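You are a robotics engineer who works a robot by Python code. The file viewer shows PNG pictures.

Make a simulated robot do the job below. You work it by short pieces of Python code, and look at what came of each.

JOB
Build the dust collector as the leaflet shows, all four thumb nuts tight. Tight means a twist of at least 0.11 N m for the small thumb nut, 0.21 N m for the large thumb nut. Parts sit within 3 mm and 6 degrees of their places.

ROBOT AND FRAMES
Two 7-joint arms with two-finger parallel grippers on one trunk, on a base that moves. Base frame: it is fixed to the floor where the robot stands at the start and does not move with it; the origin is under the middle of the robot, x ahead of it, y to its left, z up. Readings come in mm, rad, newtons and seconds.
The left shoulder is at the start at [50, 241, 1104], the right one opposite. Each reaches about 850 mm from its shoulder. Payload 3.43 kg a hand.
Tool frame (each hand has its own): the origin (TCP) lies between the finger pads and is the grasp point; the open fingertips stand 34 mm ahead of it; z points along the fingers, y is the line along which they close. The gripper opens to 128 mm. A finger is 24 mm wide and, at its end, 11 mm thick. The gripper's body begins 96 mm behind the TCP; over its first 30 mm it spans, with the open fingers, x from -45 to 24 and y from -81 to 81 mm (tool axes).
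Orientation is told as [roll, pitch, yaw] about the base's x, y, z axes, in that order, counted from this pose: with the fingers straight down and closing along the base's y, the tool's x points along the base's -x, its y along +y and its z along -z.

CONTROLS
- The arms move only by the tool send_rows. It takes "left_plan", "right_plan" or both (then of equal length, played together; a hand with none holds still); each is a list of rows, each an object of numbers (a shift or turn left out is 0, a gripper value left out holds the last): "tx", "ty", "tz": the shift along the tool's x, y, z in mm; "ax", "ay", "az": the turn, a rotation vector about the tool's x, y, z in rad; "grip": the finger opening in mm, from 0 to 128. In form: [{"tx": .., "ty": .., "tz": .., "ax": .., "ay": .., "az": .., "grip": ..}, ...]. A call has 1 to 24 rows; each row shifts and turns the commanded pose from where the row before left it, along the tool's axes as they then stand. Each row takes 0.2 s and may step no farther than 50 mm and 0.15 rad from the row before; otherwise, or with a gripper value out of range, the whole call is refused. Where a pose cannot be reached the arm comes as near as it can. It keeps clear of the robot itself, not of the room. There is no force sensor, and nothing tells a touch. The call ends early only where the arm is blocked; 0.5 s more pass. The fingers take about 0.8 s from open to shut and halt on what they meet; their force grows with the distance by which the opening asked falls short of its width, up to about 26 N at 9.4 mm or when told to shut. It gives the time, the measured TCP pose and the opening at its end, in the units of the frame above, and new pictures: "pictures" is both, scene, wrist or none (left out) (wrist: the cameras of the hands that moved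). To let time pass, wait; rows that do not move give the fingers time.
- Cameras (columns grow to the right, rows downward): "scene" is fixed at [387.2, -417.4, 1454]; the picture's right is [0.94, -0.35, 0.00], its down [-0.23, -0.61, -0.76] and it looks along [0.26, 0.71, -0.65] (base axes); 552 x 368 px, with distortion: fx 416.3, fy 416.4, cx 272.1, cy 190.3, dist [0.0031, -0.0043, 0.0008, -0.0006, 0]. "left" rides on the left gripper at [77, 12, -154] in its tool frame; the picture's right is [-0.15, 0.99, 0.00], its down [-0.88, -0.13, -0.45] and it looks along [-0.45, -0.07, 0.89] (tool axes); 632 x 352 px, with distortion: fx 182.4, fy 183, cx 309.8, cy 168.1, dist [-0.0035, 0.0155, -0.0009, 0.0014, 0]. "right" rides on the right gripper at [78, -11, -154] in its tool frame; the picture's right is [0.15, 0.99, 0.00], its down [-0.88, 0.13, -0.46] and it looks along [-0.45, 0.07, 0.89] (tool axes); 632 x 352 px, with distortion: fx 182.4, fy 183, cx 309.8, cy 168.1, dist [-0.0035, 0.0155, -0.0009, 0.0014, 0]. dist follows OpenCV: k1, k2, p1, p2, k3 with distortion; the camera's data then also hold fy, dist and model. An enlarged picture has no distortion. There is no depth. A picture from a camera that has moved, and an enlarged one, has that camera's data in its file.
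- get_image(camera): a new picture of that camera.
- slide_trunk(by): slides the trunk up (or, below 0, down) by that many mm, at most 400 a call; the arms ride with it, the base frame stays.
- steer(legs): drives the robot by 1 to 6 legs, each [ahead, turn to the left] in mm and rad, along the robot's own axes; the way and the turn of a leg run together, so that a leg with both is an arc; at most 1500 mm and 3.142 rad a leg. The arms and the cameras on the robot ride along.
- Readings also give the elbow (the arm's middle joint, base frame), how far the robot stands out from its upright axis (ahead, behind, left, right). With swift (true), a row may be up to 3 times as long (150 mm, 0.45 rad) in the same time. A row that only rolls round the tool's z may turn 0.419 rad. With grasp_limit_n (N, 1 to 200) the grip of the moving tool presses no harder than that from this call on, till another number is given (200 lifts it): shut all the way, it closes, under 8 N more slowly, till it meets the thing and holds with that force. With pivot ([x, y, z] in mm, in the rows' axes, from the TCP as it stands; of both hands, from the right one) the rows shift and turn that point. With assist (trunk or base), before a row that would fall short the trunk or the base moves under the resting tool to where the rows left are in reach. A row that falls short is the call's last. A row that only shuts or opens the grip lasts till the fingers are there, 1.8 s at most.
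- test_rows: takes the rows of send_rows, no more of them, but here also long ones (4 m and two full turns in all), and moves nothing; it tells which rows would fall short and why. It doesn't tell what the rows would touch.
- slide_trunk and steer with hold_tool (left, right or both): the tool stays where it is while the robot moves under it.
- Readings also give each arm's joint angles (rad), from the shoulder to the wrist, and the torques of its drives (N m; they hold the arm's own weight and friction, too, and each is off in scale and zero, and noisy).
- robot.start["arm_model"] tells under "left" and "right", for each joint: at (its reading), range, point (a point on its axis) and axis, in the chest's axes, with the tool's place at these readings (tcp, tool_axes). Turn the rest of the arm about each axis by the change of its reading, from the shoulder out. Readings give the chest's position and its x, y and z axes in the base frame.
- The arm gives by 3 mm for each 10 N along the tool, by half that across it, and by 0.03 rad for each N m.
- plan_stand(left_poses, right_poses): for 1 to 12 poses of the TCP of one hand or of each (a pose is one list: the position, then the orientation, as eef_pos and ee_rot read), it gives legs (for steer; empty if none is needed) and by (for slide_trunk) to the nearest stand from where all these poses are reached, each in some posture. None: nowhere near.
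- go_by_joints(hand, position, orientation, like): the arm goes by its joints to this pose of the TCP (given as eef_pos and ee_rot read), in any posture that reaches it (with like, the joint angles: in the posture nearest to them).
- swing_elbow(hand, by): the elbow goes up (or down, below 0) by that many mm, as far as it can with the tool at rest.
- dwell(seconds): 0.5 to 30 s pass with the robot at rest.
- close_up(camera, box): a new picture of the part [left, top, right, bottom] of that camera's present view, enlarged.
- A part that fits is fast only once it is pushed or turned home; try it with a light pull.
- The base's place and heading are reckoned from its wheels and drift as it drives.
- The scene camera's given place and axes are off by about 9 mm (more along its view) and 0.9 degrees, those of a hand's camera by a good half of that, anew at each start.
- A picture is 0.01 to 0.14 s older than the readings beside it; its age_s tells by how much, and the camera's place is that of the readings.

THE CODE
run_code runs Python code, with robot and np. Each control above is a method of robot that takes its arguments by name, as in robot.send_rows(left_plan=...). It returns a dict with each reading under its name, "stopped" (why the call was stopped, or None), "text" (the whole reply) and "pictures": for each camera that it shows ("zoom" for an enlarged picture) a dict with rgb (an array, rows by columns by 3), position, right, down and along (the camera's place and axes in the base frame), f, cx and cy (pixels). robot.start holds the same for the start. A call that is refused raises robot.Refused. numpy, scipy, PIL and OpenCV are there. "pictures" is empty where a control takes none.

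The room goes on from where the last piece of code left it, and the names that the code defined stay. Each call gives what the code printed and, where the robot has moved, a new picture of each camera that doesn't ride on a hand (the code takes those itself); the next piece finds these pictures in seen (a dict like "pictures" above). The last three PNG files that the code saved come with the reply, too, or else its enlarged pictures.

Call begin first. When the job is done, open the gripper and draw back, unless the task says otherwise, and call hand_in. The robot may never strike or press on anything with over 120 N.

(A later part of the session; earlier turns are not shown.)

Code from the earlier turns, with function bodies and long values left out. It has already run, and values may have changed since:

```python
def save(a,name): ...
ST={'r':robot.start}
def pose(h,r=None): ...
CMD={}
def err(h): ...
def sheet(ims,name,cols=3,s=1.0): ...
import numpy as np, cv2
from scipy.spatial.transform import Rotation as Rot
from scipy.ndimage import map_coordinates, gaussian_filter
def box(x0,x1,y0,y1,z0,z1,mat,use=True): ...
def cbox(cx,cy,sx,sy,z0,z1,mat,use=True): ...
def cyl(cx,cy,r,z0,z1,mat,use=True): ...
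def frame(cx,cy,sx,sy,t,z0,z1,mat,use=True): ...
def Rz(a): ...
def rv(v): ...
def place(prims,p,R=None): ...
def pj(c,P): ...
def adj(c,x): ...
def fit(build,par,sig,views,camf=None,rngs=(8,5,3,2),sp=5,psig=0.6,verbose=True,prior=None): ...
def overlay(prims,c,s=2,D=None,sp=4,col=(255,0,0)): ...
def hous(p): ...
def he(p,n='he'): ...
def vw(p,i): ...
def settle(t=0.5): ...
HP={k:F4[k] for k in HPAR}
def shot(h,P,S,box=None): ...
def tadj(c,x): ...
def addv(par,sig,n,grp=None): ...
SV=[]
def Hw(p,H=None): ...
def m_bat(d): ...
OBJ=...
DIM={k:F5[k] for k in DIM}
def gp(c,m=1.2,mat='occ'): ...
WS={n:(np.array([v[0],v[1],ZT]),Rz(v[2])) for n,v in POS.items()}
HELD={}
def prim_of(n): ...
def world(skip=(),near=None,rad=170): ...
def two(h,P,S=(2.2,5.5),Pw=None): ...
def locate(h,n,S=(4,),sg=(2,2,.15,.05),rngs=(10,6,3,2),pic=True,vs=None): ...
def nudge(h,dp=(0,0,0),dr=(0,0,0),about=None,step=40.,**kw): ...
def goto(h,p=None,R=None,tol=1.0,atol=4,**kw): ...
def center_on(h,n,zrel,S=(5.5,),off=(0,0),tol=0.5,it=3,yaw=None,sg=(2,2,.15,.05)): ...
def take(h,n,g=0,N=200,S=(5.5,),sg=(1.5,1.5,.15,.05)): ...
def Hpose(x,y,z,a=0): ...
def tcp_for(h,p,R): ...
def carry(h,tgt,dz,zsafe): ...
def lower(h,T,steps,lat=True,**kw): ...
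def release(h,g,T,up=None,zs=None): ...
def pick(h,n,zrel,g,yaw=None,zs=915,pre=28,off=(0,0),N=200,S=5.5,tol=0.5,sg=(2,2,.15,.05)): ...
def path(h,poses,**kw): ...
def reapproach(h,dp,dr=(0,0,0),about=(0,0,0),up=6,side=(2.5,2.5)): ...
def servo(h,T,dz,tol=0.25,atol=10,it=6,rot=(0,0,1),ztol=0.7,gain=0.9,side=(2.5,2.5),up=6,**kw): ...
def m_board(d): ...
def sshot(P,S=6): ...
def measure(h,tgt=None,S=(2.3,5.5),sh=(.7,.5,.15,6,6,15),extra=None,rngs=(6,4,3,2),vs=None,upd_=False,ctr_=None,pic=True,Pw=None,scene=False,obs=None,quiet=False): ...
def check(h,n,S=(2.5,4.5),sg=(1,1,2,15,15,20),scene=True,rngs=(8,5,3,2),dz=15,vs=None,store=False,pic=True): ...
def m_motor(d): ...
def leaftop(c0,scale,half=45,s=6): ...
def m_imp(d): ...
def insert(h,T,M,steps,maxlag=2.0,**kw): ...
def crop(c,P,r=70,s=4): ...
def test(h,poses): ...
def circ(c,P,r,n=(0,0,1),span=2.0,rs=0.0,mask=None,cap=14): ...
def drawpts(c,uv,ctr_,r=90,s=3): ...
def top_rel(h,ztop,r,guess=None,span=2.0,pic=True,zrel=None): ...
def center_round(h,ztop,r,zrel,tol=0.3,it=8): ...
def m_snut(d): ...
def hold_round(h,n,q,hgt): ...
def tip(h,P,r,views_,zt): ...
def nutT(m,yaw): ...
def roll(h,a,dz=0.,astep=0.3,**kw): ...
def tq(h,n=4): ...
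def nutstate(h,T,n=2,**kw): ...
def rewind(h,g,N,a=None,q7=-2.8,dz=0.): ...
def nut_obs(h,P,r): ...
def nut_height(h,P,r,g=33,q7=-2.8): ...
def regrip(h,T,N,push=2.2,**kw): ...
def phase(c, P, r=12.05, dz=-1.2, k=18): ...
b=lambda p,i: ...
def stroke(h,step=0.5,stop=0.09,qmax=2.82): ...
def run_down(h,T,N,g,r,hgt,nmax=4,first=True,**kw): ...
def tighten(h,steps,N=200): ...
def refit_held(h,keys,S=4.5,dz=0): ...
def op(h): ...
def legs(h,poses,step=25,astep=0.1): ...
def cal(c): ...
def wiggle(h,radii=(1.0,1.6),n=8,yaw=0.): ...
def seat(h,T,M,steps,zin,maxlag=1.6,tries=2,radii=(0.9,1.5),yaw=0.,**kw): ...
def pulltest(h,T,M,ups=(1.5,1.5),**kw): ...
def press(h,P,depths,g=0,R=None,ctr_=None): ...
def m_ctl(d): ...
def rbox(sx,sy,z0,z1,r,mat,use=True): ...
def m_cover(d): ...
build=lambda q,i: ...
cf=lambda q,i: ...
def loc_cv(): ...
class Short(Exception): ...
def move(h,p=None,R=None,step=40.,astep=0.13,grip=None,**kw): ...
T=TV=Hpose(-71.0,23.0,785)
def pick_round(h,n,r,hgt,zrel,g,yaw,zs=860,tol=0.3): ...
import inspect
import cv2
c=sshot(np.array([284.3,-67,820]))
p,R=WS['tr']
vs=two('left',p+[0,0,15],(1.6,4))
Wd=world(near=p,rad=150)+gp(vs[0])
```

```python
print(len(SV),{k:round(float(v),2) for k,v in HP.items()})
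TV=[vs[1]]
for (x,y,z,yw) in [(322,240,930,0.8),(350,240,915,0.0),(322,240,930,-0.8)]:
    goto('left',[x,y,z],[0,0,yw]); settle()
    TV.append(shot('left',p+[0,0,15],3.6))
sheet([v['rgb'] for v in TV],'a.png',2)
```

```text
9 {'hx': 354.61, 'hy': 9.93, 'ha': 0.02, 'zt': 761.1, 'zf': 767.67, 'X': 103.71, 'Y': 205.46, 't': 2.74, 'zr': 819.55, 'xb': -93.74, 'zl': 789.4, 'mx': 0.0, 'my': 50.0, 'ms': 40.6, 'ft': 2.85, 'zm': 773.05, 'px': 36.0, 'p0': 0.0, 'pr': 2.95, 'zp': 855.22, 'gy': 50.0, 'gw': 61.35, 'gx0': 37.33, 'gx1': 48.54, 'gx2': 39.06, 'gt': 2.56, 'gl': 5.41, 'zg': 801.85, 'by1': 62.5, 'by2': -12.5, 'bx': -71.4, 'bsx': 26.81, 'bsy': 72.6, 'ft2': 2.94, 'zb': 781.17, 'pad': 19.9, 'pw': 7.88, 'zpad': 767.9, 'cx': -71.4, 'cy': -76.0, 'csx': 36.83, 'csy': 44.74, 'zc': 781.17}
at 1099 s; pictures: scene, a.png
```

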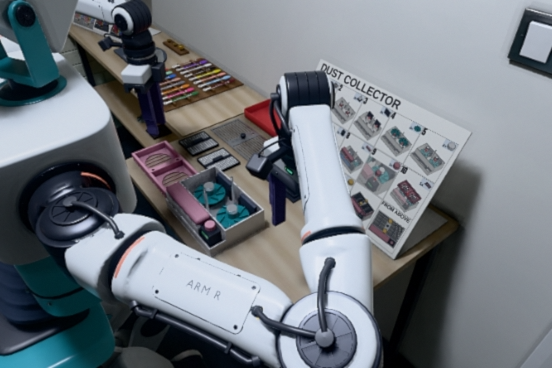

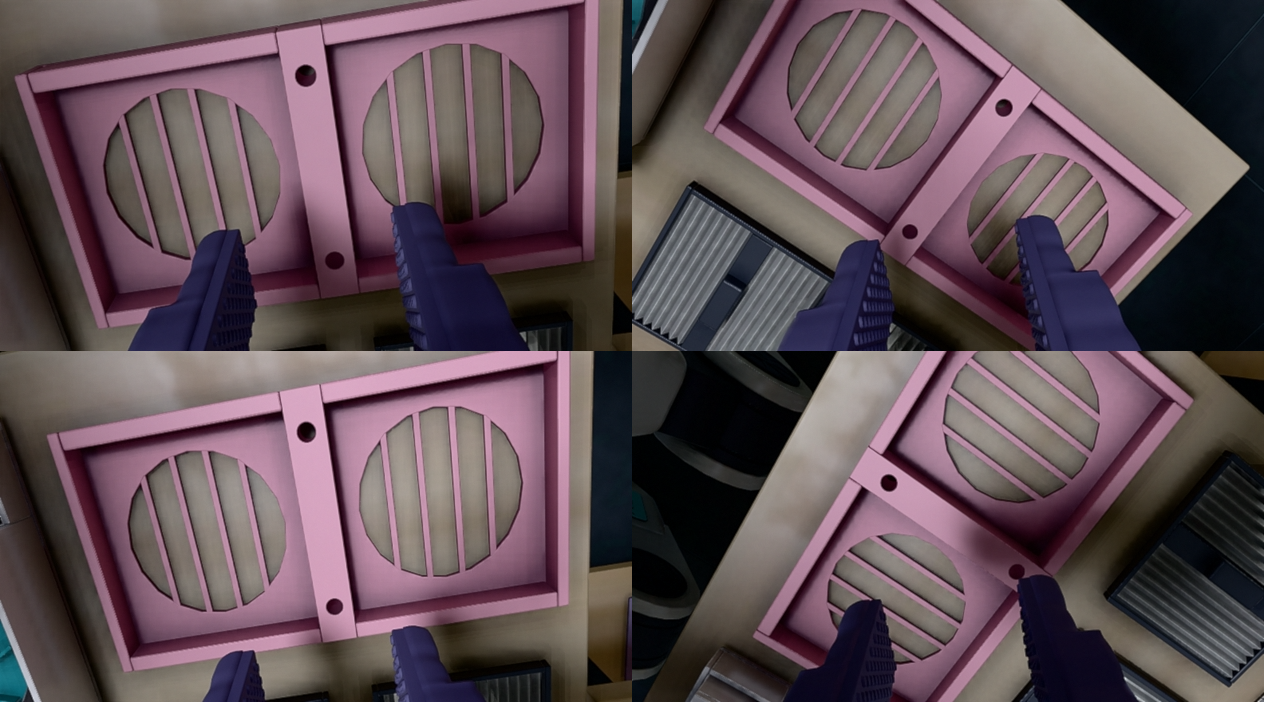

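```python
def m_tray(d):
    w,l,h=d['Tw'],d['Tl'],d['Th']
    return [box(-w/2,-w/2+d['Tt'],-l/2,l/2,0,h,'pink'),box(w/2-d['Tt'],w/2,-l/2,l/2,0,h,'pink'),
            box(-w/2,w/2,-l/2,-l/2+d['Te'],0,h,'pink'),box(-w/2,w/2,l/2-d['Te'],l/2,0,h,'pink'),
            cbox(0,0,w,d['Tb'],0,h,'pink'),cbox(0,0,w,l,0,d['Tf'],'pink',False),
            cyl(d['Tx1'],d['Ty1'],d['To'],h-.1,h+.02,'dark'),cyl(d['Tx2'],d['Ty2'],d['To'],h-.1,h+.02,'dark')]
DIM.update(Tt=7.5,Te=4.7,Tx1=-36,Tx2=36,Ty1=0,Ty2=0,Tw=104,Tl=206)
OBJ['tr']=(m_tray,)+tuple(OBJ['tr'][1:])
def refit_part(n,keys,vs,s=1.0,rngs=(8,5,3,2),name='a.png',k=1.3,sgz=0.01):
    p0,R0=WS[n]; fn=OBJ[n][0]
    Wd=[(q[0],q[1],q[2],q[3],False,q[5]) for q in world(skip=(n,),near=p0,rad=150)]
    par=dict(DIM); par.update(x=0,y=0,z=0,a=0); sig=dict(x=2,y=2,z=sgz,a=.02); sig.update({k_:s for k_ in keys}); addv(par,sig,len(vs))
    cf=lambda p,i: adj(vs[i],vw(p,i)) if vs[i]['cam']=='scene' else tadj(vs[i],vw(p,i))
    b=lambda p,i: Wd+(gp(cf(p,i)) if vs[i]['cam']!='scene' else [])+place(fn(p),p0+[p['x'],p['y'],p['z']],Rz(p['a'])@R0)
    Fq=fit(b,par,sig,vs,cf,rngs=rngs,sp=4,verbose=False)
    print('med %.2f'%Fq['_med'],{k_:(round(Fq[k_],3),round(Fq['_sd'][k_],2)) for k_ in list('xyza')+list(keys)})
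    for i in range(len(vs)): print(np.round(vw(Fq,i),1))
    sheet([overlay(b(Fq,i),cf(Fq,i),k) for i in range(len(vs))],name,2)
    return Fq
keys=['Tw','Tl','Tt','Te','Th','Tb','To','Tx1','Tx2','Ty1','Ty2']
Fq=refit_part('tr',keys,TV,s=1.0)
```

```text
med 0.18 {'x': (np.float64(-0.084), np.float64(0.24)), 'y': (np.float64(0.393), np.float64(0.21)), 'z': (np.float64(-0.0), np.float64(0.01)), 'a': (np.float64(0.0), np.float64(0.0)), 'Tw': (np.float64(103.437), np.float64(0.2)), 'Tl': (np.float64(205.075), np.float64(0.37)), 'Tt': (np.float64(6.662), np.float64(0.05)), 'Te': (np.float64(4.615), np.float64(0.04)), 'Th': (np.float64(23.373), np.float64(0.5)), 'Tb': (np.float64(15.941), np.float64(0.08)), 'To': (np.float64(3.73), np.float64(0.03)), 'Tx1': (np.float64(-35.86), np.float64(0.08)), 'Tx2': (np.float64(36.083), np.float64(0.1)), 'Ty1': (np.float64(-0.016), np.float64(0.06)), 'Ty2': (np.float64(-0.036), np.float64(0.07))}
[ 0.6 -0.1  0.1  0.3 -0.1  0.2]
[ 0.8  0.2 -0.1  0.5 -0.8  0.6]
[-0.4  0.1  0.5 -0.2 -0.2 -0.2]
[-1.  -0.1 -0.2  0.8  0.2 -0.3]
at 1099 s; pictures: a.png
```

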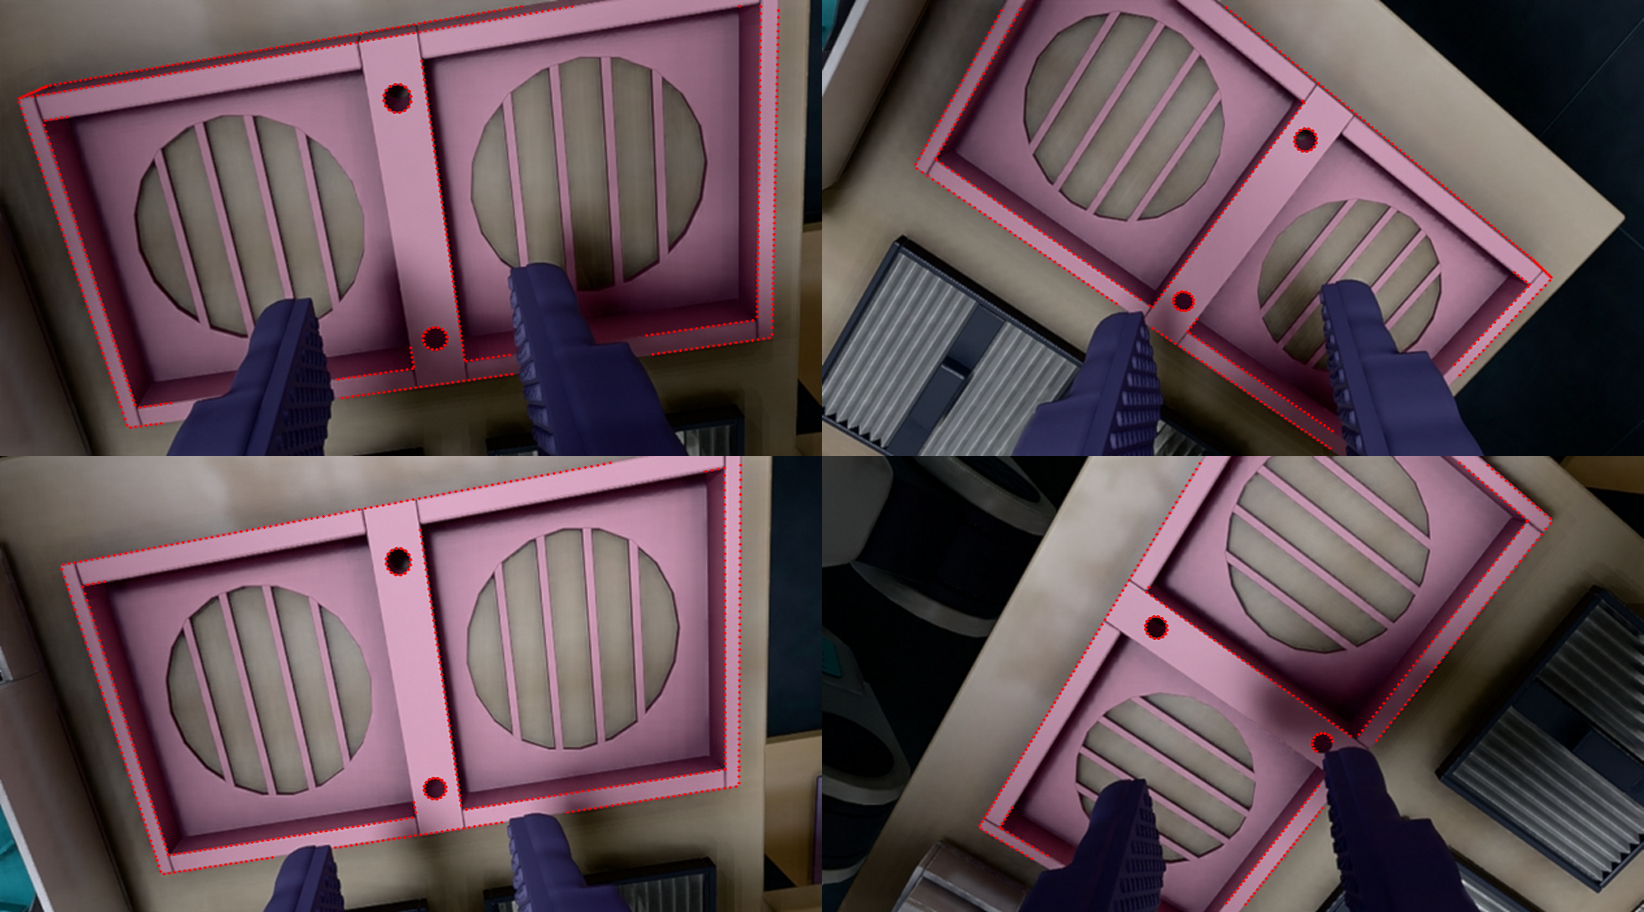

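```python
DIM.update({k:float(Fq[k]) for k in keys}); DIM.update(Tx1=-36,Tx2=36,Ty1=0,Ty2=0)
p0,R0=WS['tr']; WS['tr']=(p0+[Fq['x'],Fq['y'],0],Rz(Fq['a'])@R0)
TVa=[tadj(v,vw(Fq,i)) for i,v in enumerate(TV)]
def plane_z(vs,P,R,xs,ys,zs):
    X,Y=np.meshgrid(xs,ys); out=[]
    for z in zs:
        Q=P+np.c_[X.ravel(),Y.ravel(),np.full(X.size,z)]@R.T; I=[]
        for v in vs:
            uv=pj(v,Q); im=v['rgb'].astype(np.float32); ch=im[:,:,0]-im[:,:,1]
            a=map_coordinates(ch,[uv[:,1],uv[:,0]],order=1,mode='nearest'); I.append((a-a.mean())/a.std())
        I=np.array(I); C=I@I.T/I.shape[1]; out.append((C.sum()-len(vs))/(len(vs)*(len(vs)-1)))
    return np.round(out,3)
zs=np.arange(0,9,1.)
print(zs); print(plane_z(TVa[:3],*WS['tr'],np.arange(-38,5,.5),np.arange(-85,-20,.5),zs))
print(plane_z([TVa[0],TVa[2],TVa[3]],*WS['tr'],np.arange(-38,0,.5),np.arange(-85,-20,.5),zs))
print(test('left',[([322,240,802],[0,0,0.008]),([322,240,920],[0,0,0.008]),([354.6,10,920],[0,0,0.016]),([354.6,10,858],[0,0,0.016])]))
```

```text
[0. 1. 2. 3. 4. 5. 6. 7. 8.]
[0.96 0.98 0.99 1.   0.99 0.98 0.96 0.94 0.9 ]
[0.94 0.95 0.95 0.95 0.95 0.95 0.94 0.93 0.91]
every row is in reach
at 1099 s; pictures: scene
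```

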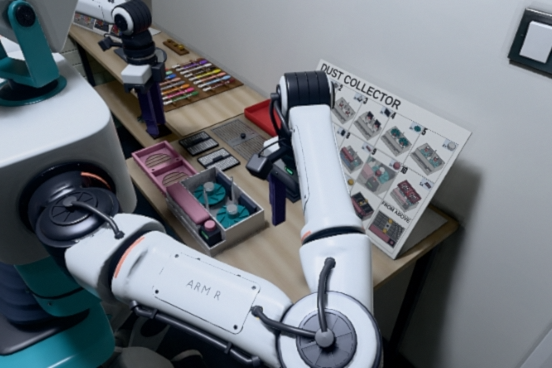

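```python
pick('left','tr',40,36,yaw=0.008,zs=900,pre=28,S=3.4,tol=0.5)
print(err('left'))
```

```text
tr at [321.47 240.52 761.17] yaw 0.007 rel [  0.22   0.45 -69.02] med 0.16 n 599
tr at [322.17 240.68 760.6 ] yaw 0.008 rel [ -0.44  -1.2  -39.19] med 0.33 n 392
tr at [320.8  240.44 760.6 ] yaw 0.008 rel [  0.13  -0.36 -39.14] med 0.35 n 385
[-1.14  0.77 -0.89 -2.32  3.03 -2.35]
at 1105 s; pictures: scene, loc.png
```

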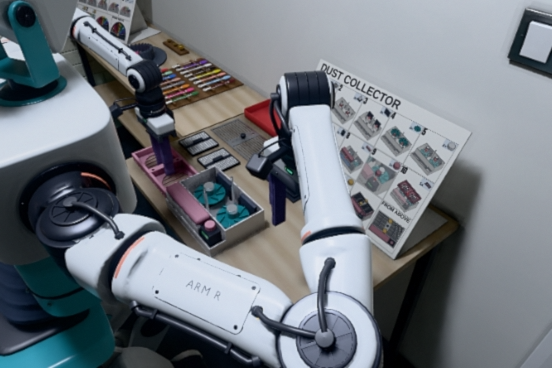

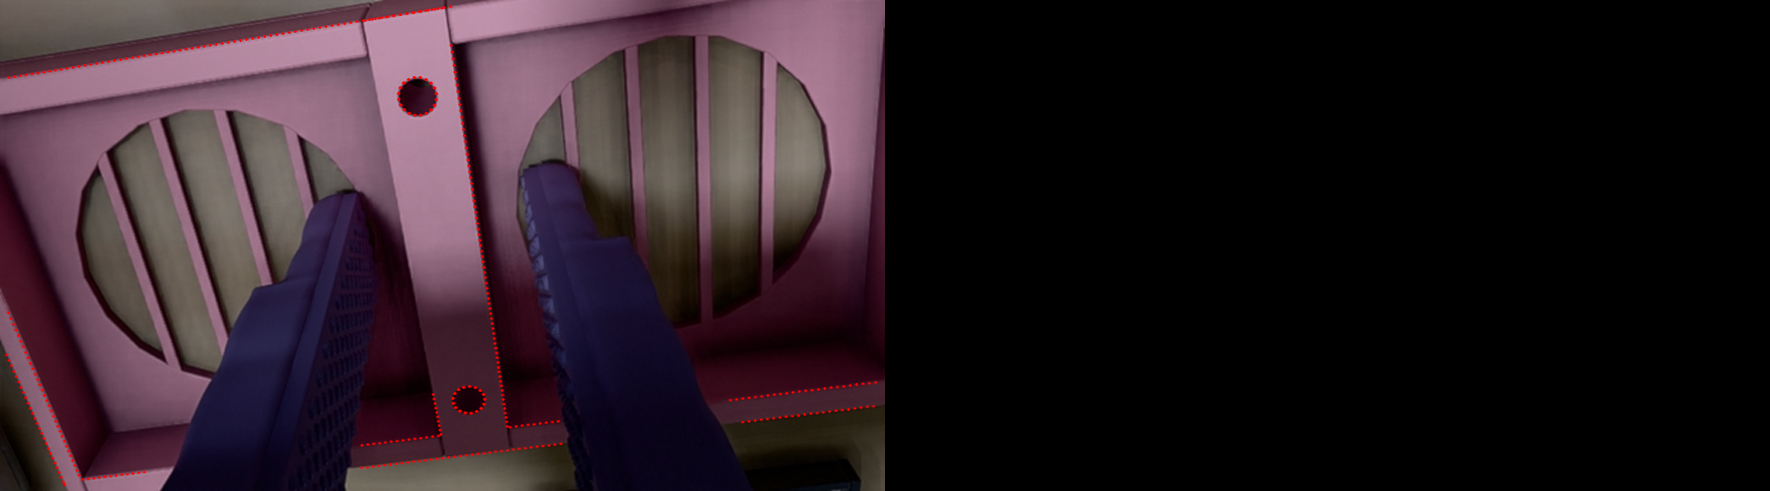

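```python
take('left','tr',S=(2.4,3.4),sg=(1.5,1.5,.4,.05))
for dz in (4,6):
    nudge('left',[0,0,dz],step=2); settle(); print(op('left'))
dwell_=robot.dwell(seconds=1.0)
def inhand(h,S=(2.2,3.4),sh=(1,1,1,15,15,15),upd=True,dz=15,name='loc.png'):
    n,q,Rr=HELD[h]; tp,tR=pose(h); vs=two(h,tp+tR@q+[0,0,dz],S); c=vs[0]; pr=prim_of(n)
    Wd=[(x[0],x[1],x[2],x[3],False,x[5]) for x in world(near=tp,rad=150)]+gp(c)
    par={'h%d'%j:0 for j in range(6)}; sig={'h%d'%j:sh[j] for j in range(6)}
    def inh(p): x=np.array(he(p,'h')); return q+x[:3],rv(x[3:]/1000)@Rr
    def b(p,i): a,B=inh(p); return Wd+place(pr,c['tp']+c['tR']@a,c['tR']@B)
    Fq=fit(b,par,sig,vs,rngs=(6,4,3,2),sp=4,verbose=False); a,B=inh(Fq)
    print('inhand',a,'change',np.round(he(Fq,'h'),1),'sd',np.round([Fq['_sd']['h%d'%j] for j in range(6)],2),'tilt',np.round(Rot.from_matrix(B@np.diag([-1,1,-1])).as_rotvec()*1000),'med %.2f'%Fq['_med'],op(h))
    if upd: HELD[h]=[n,a,B]
    sheet([overlay(b(Fq,i),v,1.3) for i,v in enumerate(vs)],name,2)
inhand('left')
```

```text
opening 15.0
tr at [320.74 240.73 760.12] yaw 0.006 rel [ -0.33   0.13 -39.55] med 0.21 n 878
in hand [ 0.27  0.23 39.55]
15.0
15.0
inhand [ 0.32  0.22 39.46] change [ 0.  -0.  -0.1 -0.5 -0.2 -0.1] sd [0.04 0.03 0.06 0.67 1.25 0.4 ] tilt [-3. -2.  1.] med 0.25 15.0
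at 1110 s; pictures: scene, loc.png
```

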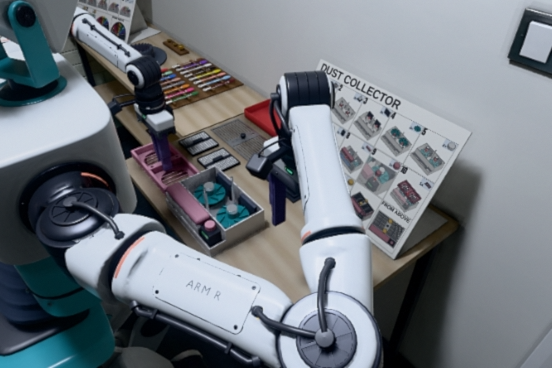

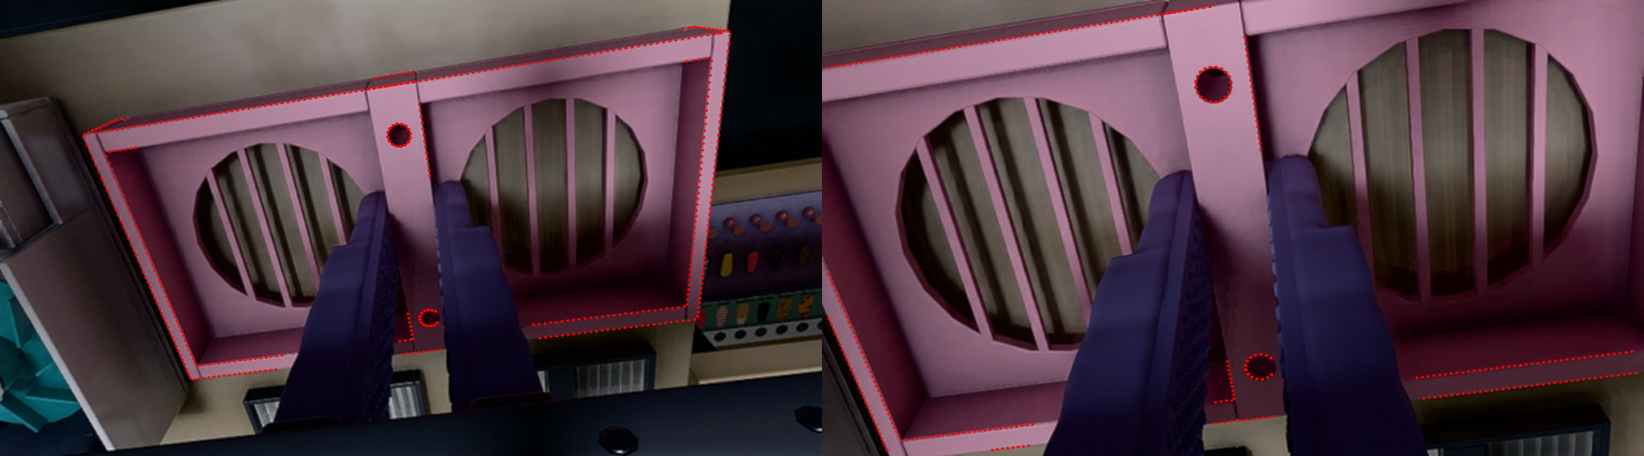

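```python
T=Hpose(0,0,819.3,0); print(T)
tp,tR=tcp_for('left',*T); p,R=CMD['left']; zs=819.3+39.5+50
ok=legs('left',[([p[0],p[1],850],R),([p[0],p[1],zs],R)],step=15)
if ok: ok=legs('left',[([(p[0]+tp[0])/2,(p[1]+tp[1])/2,zs],tR),([tp[0],tp[1],zs],tR)],step=20)
settle(); inhand('left',name='b.png')
kw=dict(S=(1.7,3.0),sh=(.1,.1,.1,1,1,1),ctr_=Hw([-45,0,825]),Pw=Hw([-35,0,825]))
M=measure('left',T,**kw); print([round(M['F']['_sd']['d%d'%j],2) for j in range(6)], ST['r']['left_joint angles'])
```

```text
(array([354.61,   9.93, 819.3 ]), array([[ 1.  , -0.02,  0.  ],
       [ 0.02,  1.  ,  0.  ],
       [ 0.  ,  0.  ,  1.  ]]))
inhand [ 0.23  0.27 39.7 ] change [-0.1  0.   0.2  0.1 -0.8 -0.3] sd [0.05 0.03 0.06 0.64 1.32 0.38] tilt [-3. -3.  1.] med 0.19 15.0
med 0.30 d [1.1, -0.4, -0.4, 0.9, 0.8, 2.1] inhand [ 0.27  0.24 39.71] dh [0.0, 0.0, 0.0] OFF [ 0.9  -0.23 51.37] mm [-5. -0. -2.] mrad
[np.float64(0.13), np.float64(0.19), np.float64(0.26), np.float64(1.34), np.float64(1.2), np.float64(0.52)] [1.993, 0.257, -1.84, 1.916, 1.916, -1.292, 1.573]
at 1116 s; pictures: scene, b.png, loc.png
```

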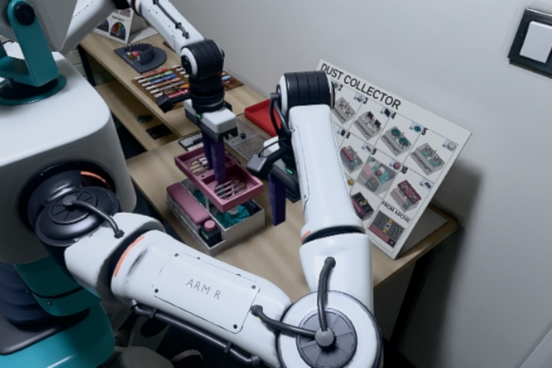

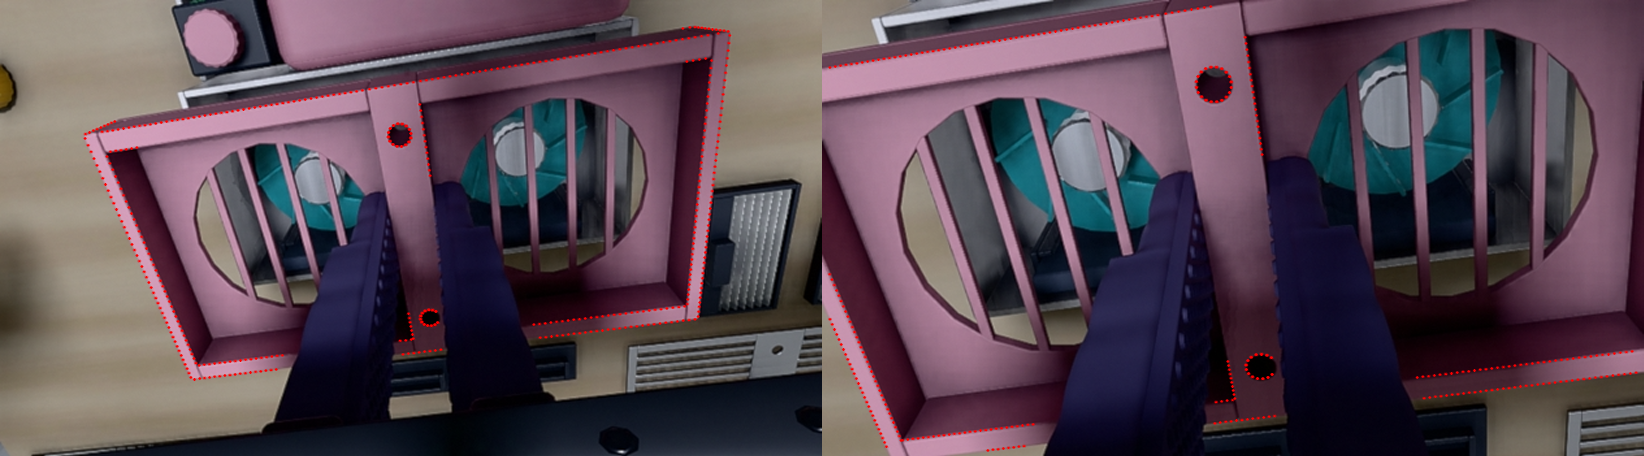

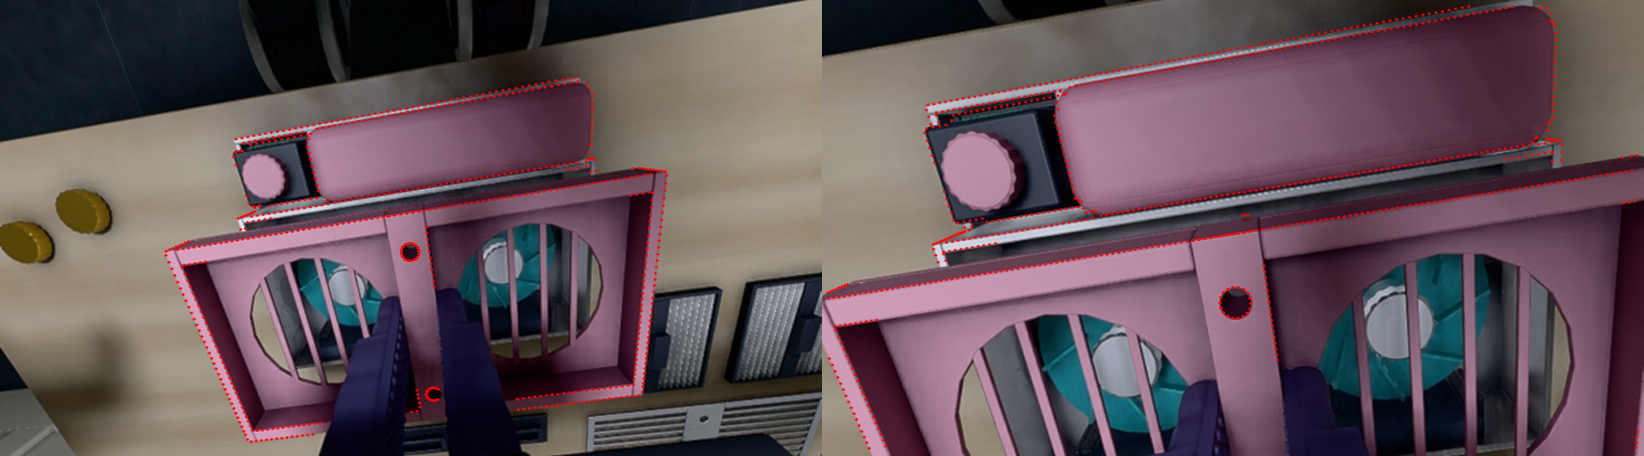

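```python
kw=dict(S=(1.7,3.0),sh=(.1,.1,.1,1,1,1),ctr_=Hw([-45,0,825]),Pw=Hw([-35,0,825]),scene=True)
M=servo('left',T,39.5,tol=0.3,atol=5,gain=0.7,M=M,**kw)
print(M['ok'])
```

```text
med 0.36 d [-0.9, -0.3, -0.4, -1.4, -0.6, -0.3] inhand [ 0.23  0.24 39.7 ] dh [-0.0, -0.0, 0.0] OFF [ 0.3  -1.44 38.68] mm [-2. -2.  2.] mrad
med 0.35 d [-0.0, -0.4, 0.1, -2.3, -1.0, -1.8] inhand [ 0.23  0.24 39.71] dh [-0.0, 0.0, 0.0] OFF [-0.3   0.6  38.62] mm [-2. -2.  2.] mrad
med 0.35 d [-0.1, -1.2, 0.0, -1.1, -1.0, -0.1] inhand [ 0.24  0.25 39.69] dh [-0.0, -0.0, -0.0] OFF [ 0.34 -0.5  39.94] mm [-2. -2.  2.] mrad
med 0.37 d [-0.0, -0.0, 1.0, -0.5, -0.8, -1.7] inhand [ 0.25  0.23 39.71] dh [0.0, 0.0, -0.0] OFF [-0.1   0.07 39.28] mm [-3. -1.  2.] mrad
True
at 1126 s; pictures: scene, loc.png
```

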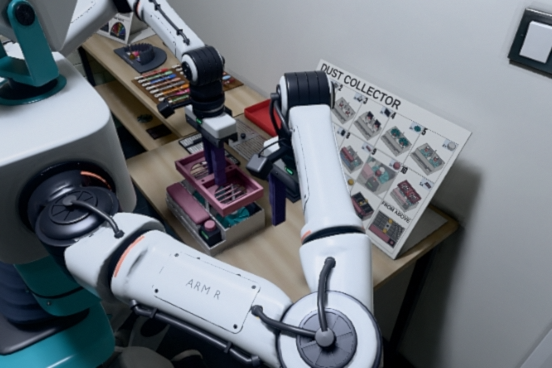

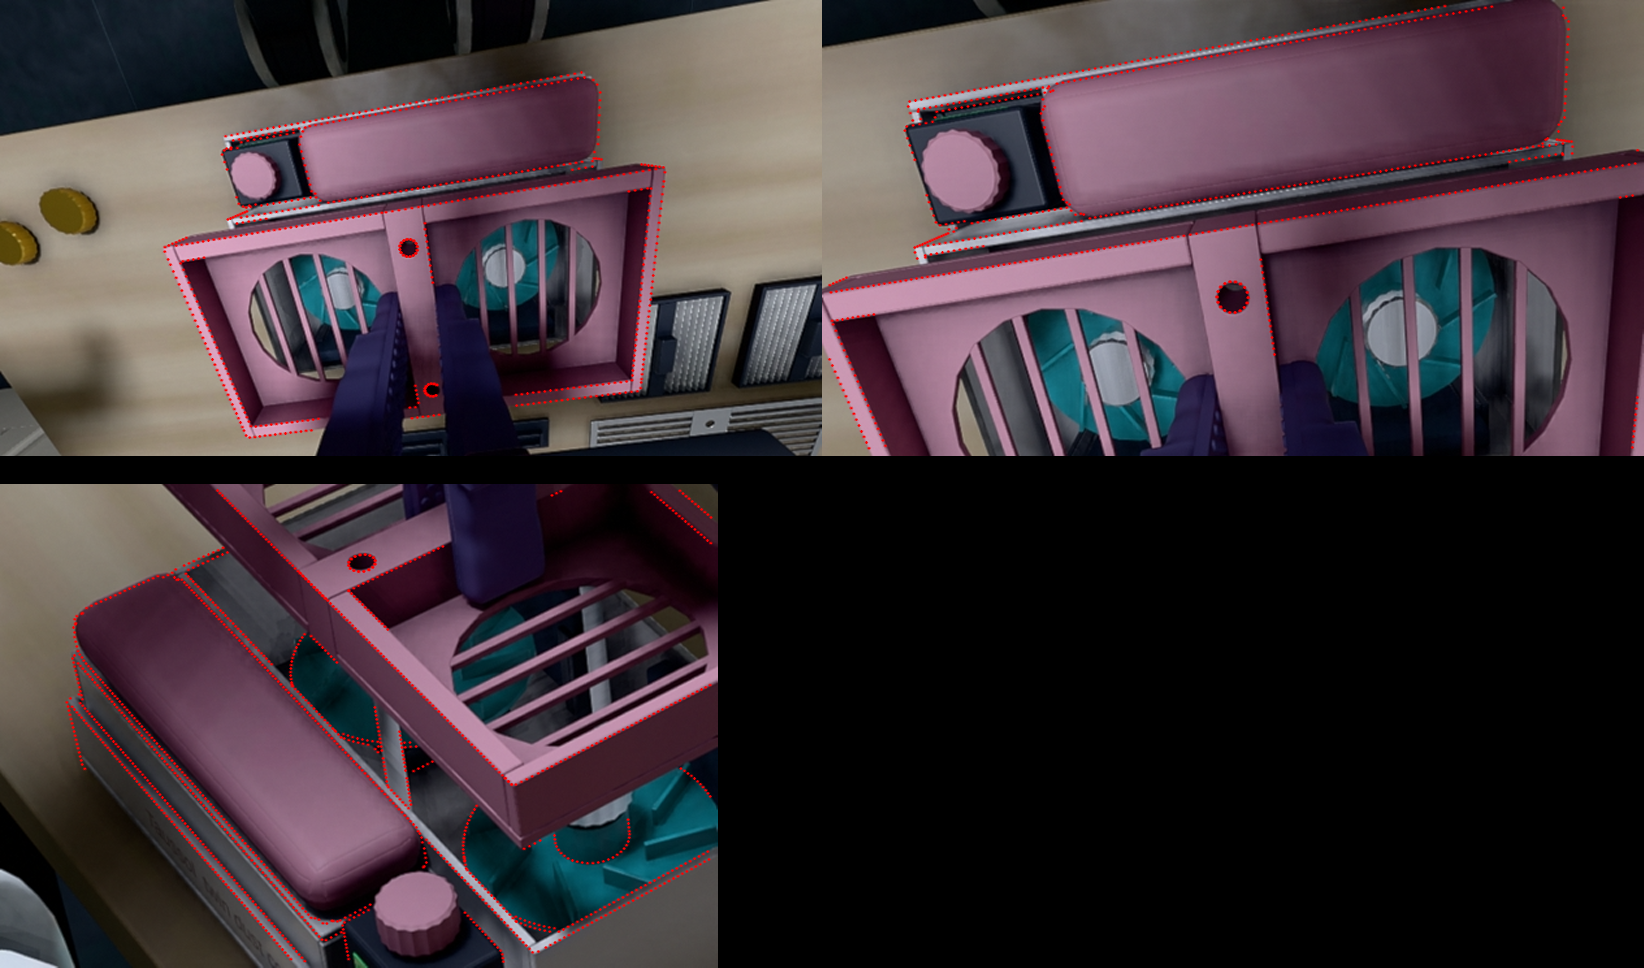

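```python
kw['sh']=(.2,.1,.3,2,6,2)
M=seat('left',T,M,[2.5,2.5,2.5,3,4,5],5,tries=0,**kw)
```

```text
cmd 36.78 lag 0.07 off [-0.03 -0.06 36.85] [-2. -2.  2.] med 0.36 15.0
cmd 34.28 lag -0.21 off [-0.82  0.66 34.07] [-2. -2.  1.] med 0.35 15.0
cmd 31.78 lag -0.21 off [-0.53  0.72 31.57] [-2. -3.  2.] med 0.35 15.0
cmd 28.78 lag -0.19 off [-0.45  0.65 28.58] [-2. -3.  2.] med 0.33 15.0
cmd 24.78 lag 0.42 off [-0.2   0.61 25.2 ] [-2. -3.  2.] med 0.34 15.0
cmd 19.78 lag 0.09 off [-0.32  0.62 19.87] [-2. -3.  2.] med 0.34 15.0
at 1133 s; pictures: scene, loc.png
```

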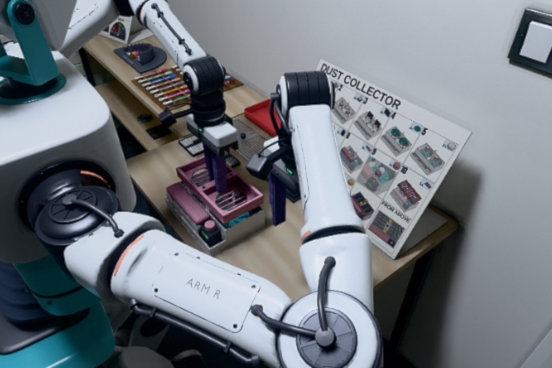

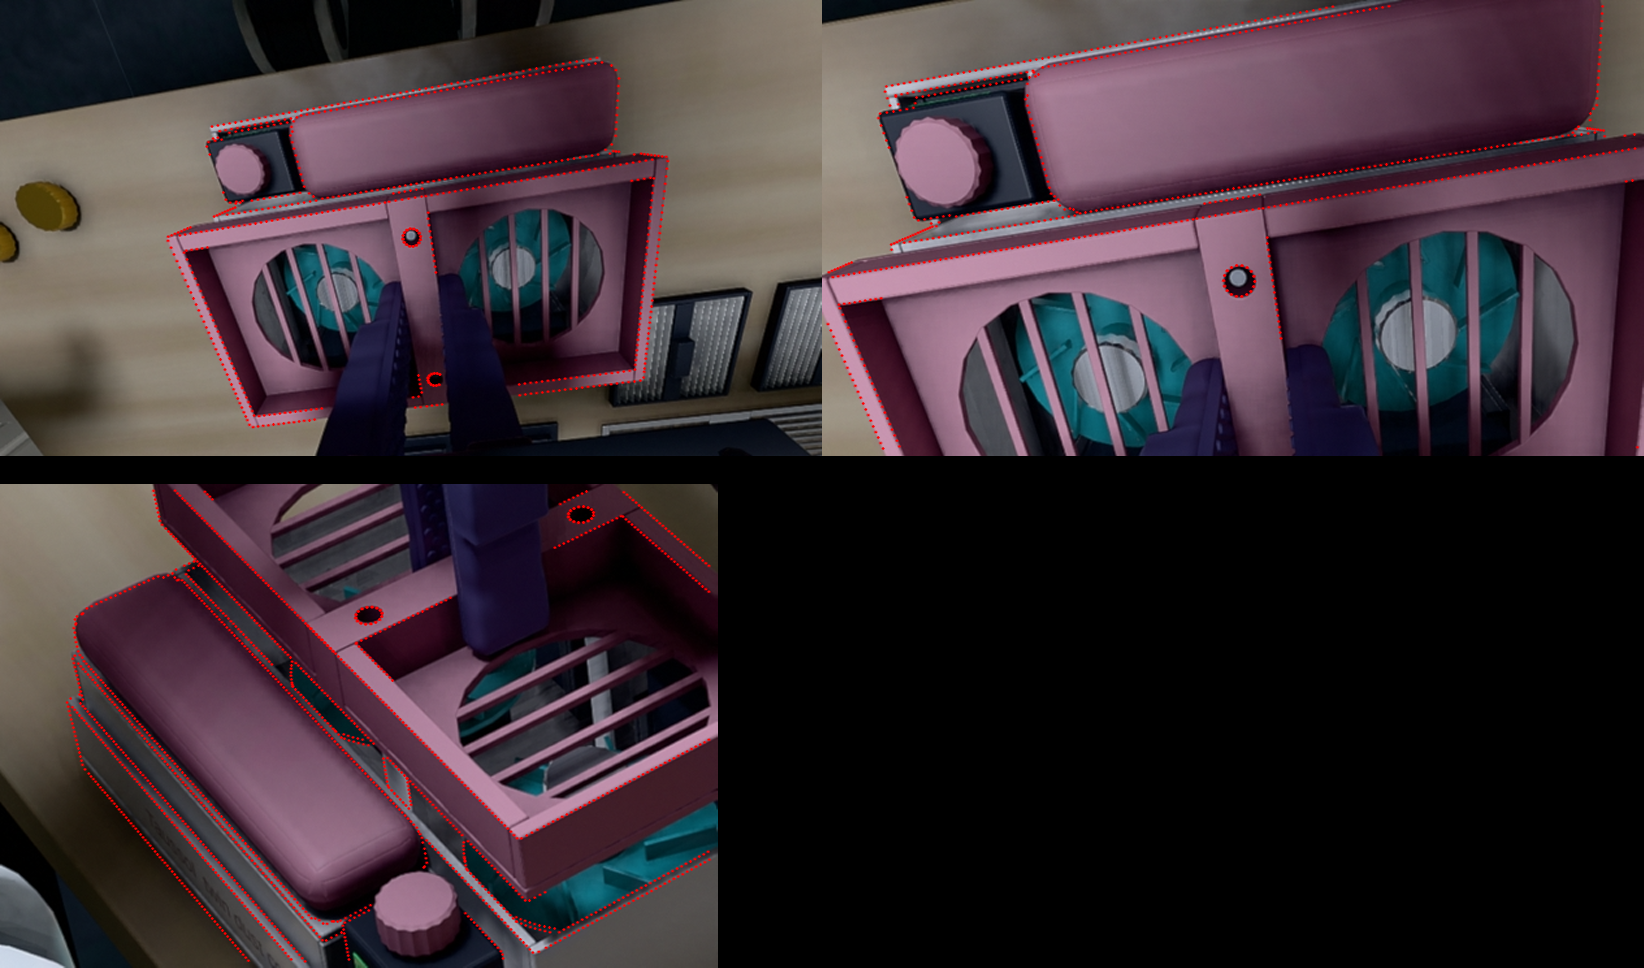

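```python
nudge('left',[0.6,-0.6,-3],step=3); settle(); M=measure('left',T,**kw)
M=seat('left',T,M,[4,3,3,3,2,2,2],2,tries=0,**kw)
```

```text
med 0.37 d [-0.2, 0.4, 0.4, -1.3, -1.2, -0.9] inhand [ 0.23  0.21 39.74] dh [0.0, -1.0, -0.0] OFF [ 0.72 -0.12 16.48] mm [-3. -3.  1.] mrad
cmd 12.48 lag 0.40 off [ 0.71 -0.53 12.88] [-3. -3.  2.] med 0.34 15.0
cmd 9.48 lag 0.39 off [ 0.73 -0.6   9.87] [-3. -4.  2.] med 0.34 15.0
cmd 6.48 lag 0.55 off [ 0.74 -0.65  7.02] [-4. -3.  1.] med 0.32 15.0
cmd 3.48 lag 0.25 off [ 0.76 -0.69  3.72] [-4. -2.  1.] med 0.31 15.0
cmd 1.48 lag 0.15 off [ 0.83 -0.62  1.62] [-4. -4.  1.] med 0.30 15.0
cmd -0.52 lag 1.32 off [ 0.68 -0.43  0.8 ] [ 2. -4.  1.] med 0.28 15.0
cmd -2.52 lag 3.35 off [ 0.73 -0.41  0.83] [ 2. -6.  1.] med 0.29 15.0
at 1142 s; pictures: scene, loc.png
```

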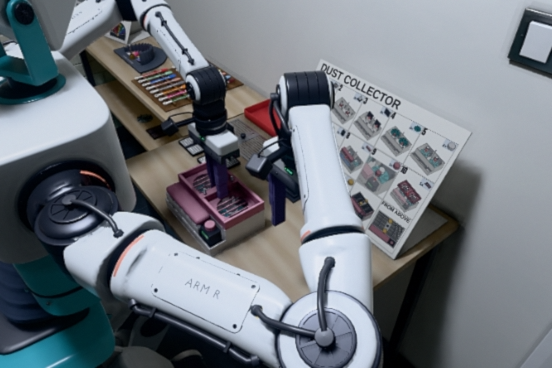

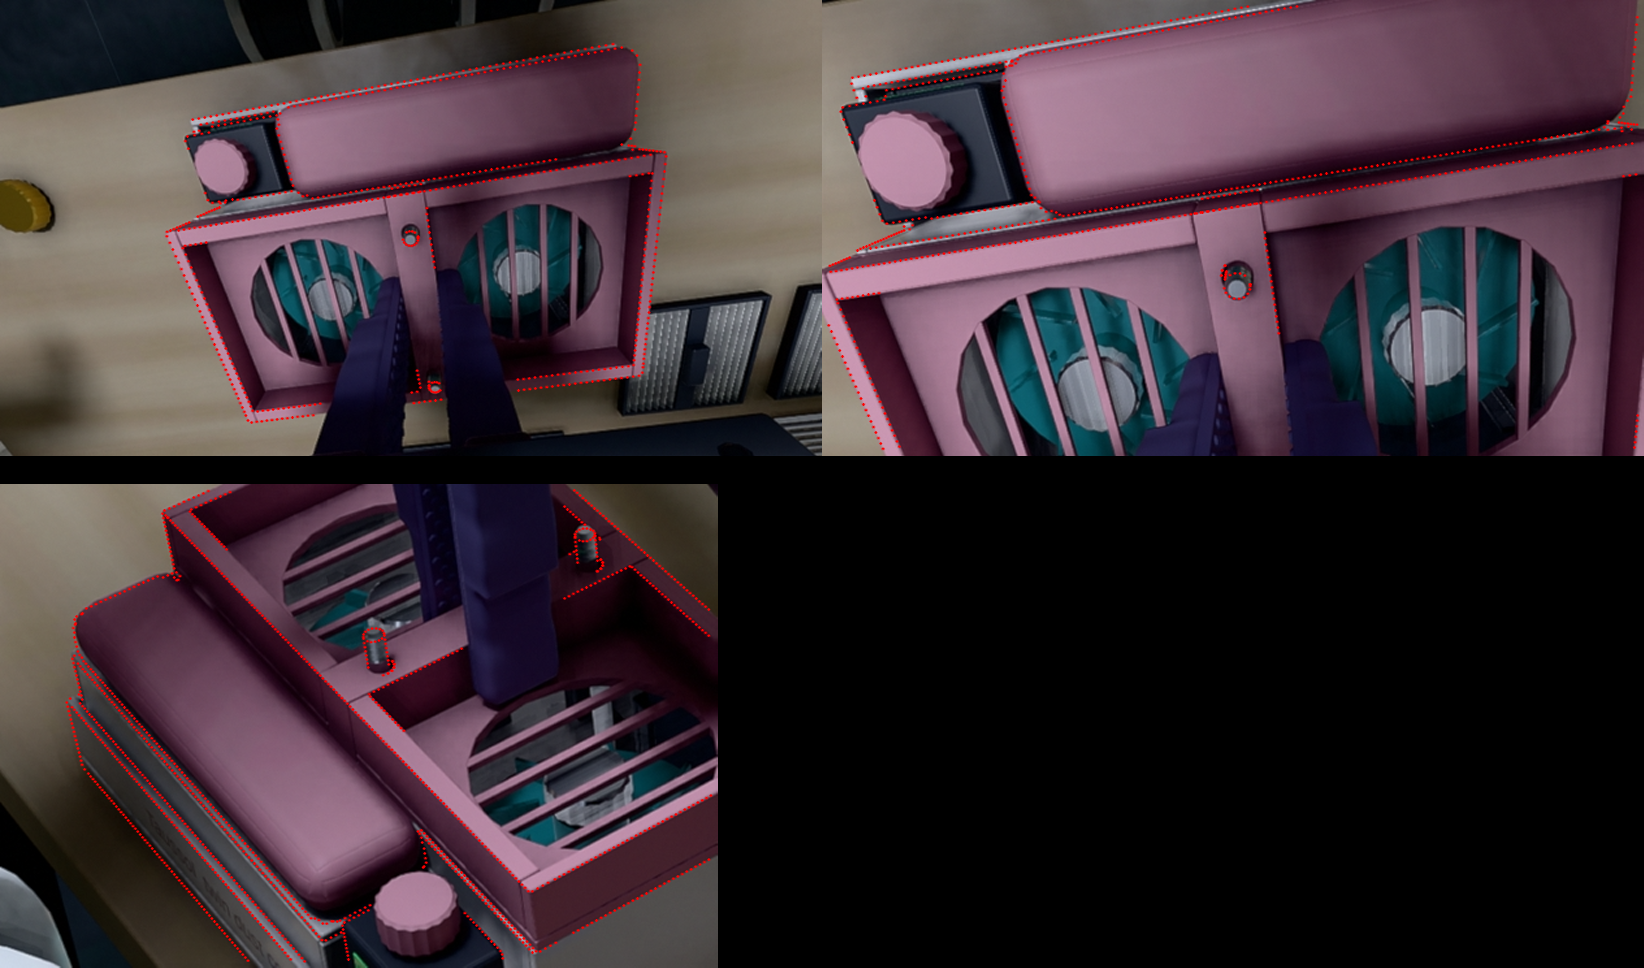

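```python
nudge('left',[0,0,3.6],step=3); settle(); M=measure('left',T,**kw)
for k in range(3):
    if np.abs(M['e'][:2]).max()<0.3: break
    nudge('left',np.r_[-M['e'][:2]*0.8,0],step=2); settle(); M=measure('left',T,**kw)
nudge('left',[0,0,-1.5-(M['e'][2]-0.8)],step=2); settle(); M=measure('left',T,**kw)
release('left',34,(M['p'],T[1]),30,920)
settle()
vs=check('left','tr',S=(2.0,3.4),dz=20,store=True); print(WS['tr'][0]-T[0])
```

```text
med 0.31 d [0.1, -0.0, 0.2, -0.7, -0.2, 0.8] inhand [ 0.15  0.21 39.71] dh [0.0, -3.0, -0.0] OFF [ 0.69 -0.35  1.42] mm [ 1. -4.  1.] mrad
med 0.30 d [0.1, -0.1, 0.3, -0.6, -0.7, 0.5] inhand [ 0.15  0.21 39.72] dh [0.0, -3.0, -0.0] OFF [ 0.77 -0.41  1.46] mm [ 1. -4.  2.] mrad
med 0.33 d [-0.0, -0.7, 0.1, -0.4, 0.5, -0.5] inhand [ 0.14  0.2  39.77] dh [0.0, -4.0, -0.0] OFF [0.06 0.23 1.05] mm [ 1. -5.  2.] mrad
med 0.32 d [0.0, -0.4, -0.0, -0.6, 1.0, 0.0] inhand [ 0.18  0.2  39.77] dh [-0.0, -2.0, -0.0] OFF [0.12 0.44 0.41] mm [ 2. -3.  1.] mrad
tr off [-0.08 -0.19  0.02  1.07 -3.45  1.85] sd [0.07 0.09 0.15 0.63 1.06 0.53] med 0.26
[0.04 0.24 0.43]
at 1148 s; pictures: scene, loc.png
```

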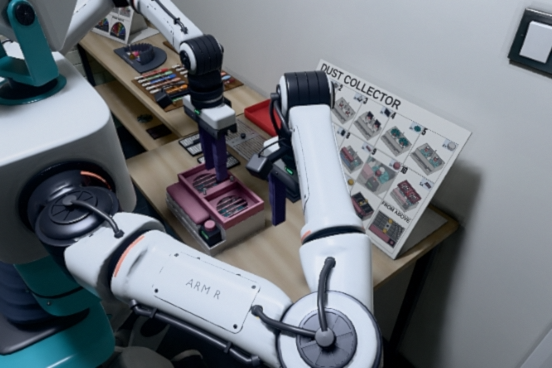

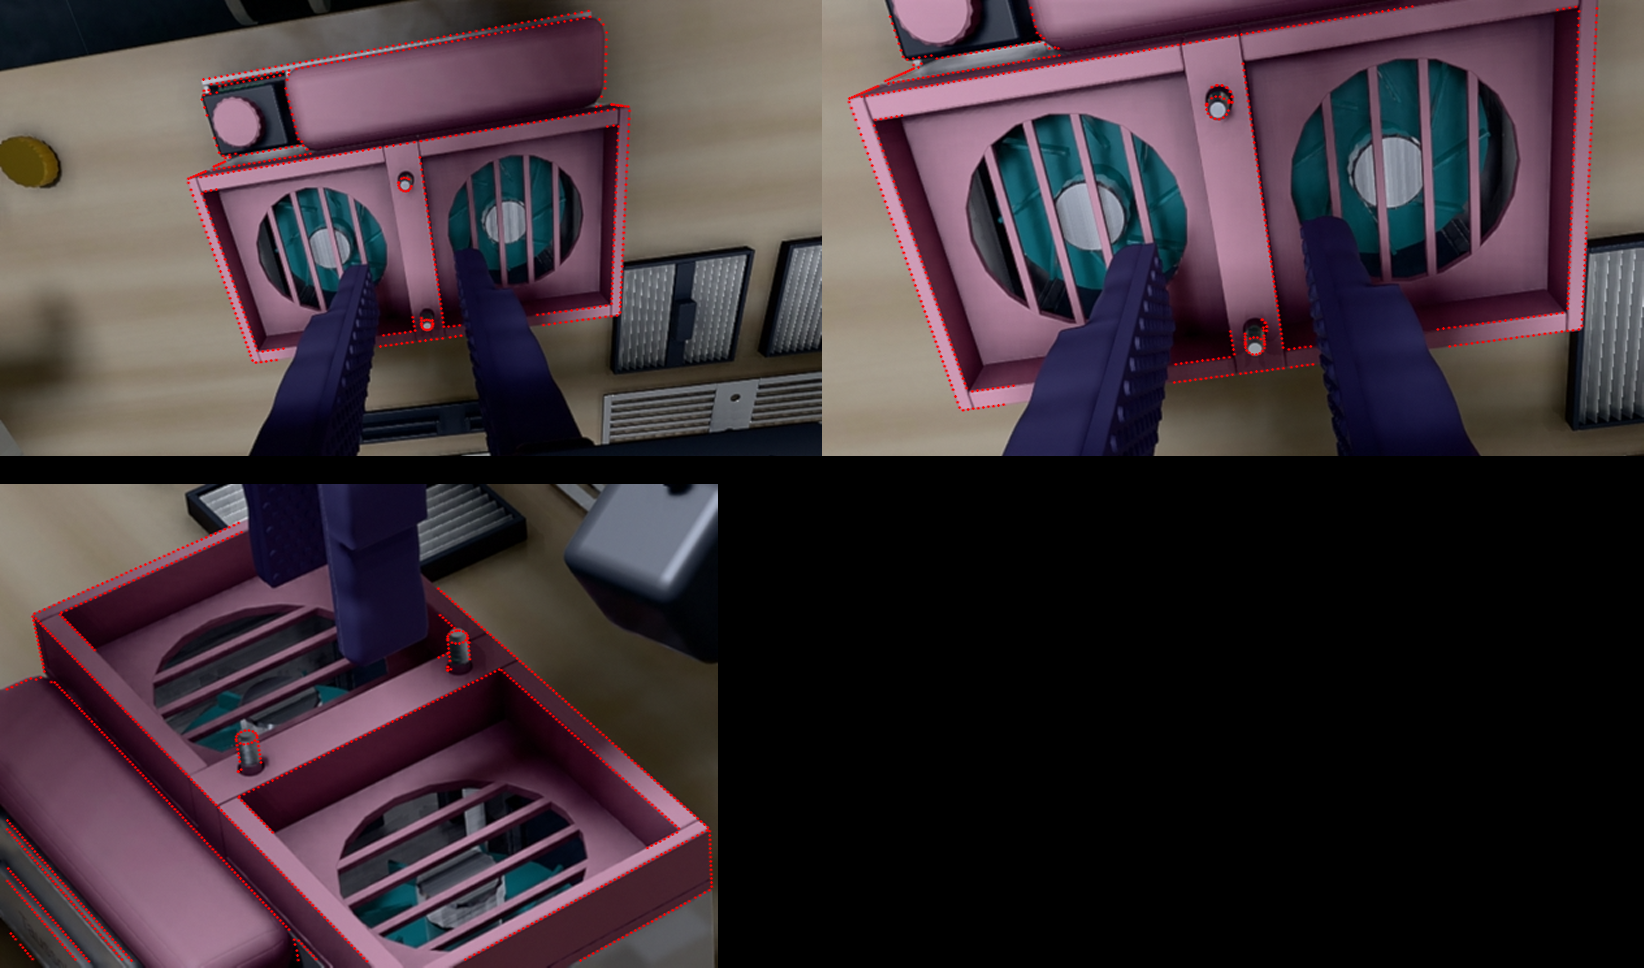

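```python
WS['tr']=(WS['tr'][0],Rz(np.arctan2(WS['tr'][1][1,0],WS['tr'][1][0,0])))
p,R=WS['f1']; FV=[]
move('left',[400,150,930],[0,0,0.008],grip=60)
for (x,y,z,yw) in [(470,186,890,0.008),(460,200,890,0.9),(460,186,890,-0.7)]:
    goto('left',[x,y,z],[0,0,yw]); settle()
    FV.append(shot('left',p+[0,0,10],5.5))
FV.append(sshot(p+[0,50,10]))
sheet([cv2.resize(v['rgb'],None,fx=1.3,fy=1.3,interpolation=cv2.INTER_CUBIC) for v in FV],'b.png',2)
keys=['Fw','Fl','Ft','Fh','Fb','Fhx','Fhy','Fz']
Fq=refit_part('f1',keys,FV[:3],s=1.0)
```

```text
med 0.08 {'x': (np.float64(0.246), np.float64(0.27)), 'y': (np.float64(-0.23), np.float64(0.24)), 'z': (np.float64(0.0), np.float64(0.01)), 'a': (np.float64(-0.001), np.float64(0.0)), 'Fw': (np.float64(88.024), np.float64(0.23)), 'Fl': (np.float64(88.04), np.float64(0.22)), 'Ft': (np.float64(2.959), np.float64(0.03)), 'Fh': (np.float64(8.355), np.float64(0.66)), 'Fb': (np.float64(14.923), np.float64(0.06)), 'Fhx': (np.float64(28.771), np.float64(0.5)), 'Fhy': (np.float64(11.259), np.float64(0.48)), 'Fz': (np.float64(17.689), np.float64(0.9))}
[ 0.2  0.1 -0.2  0.1 -0.4  1.1]
[-0.6 -0.1  0.2 -0.3  0.5 -0.4]
[ 0.4  0.1 -0.  -0.2 -0.2 -0.2]
at 1158 s; pictures: scene, b.png, a.png
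```

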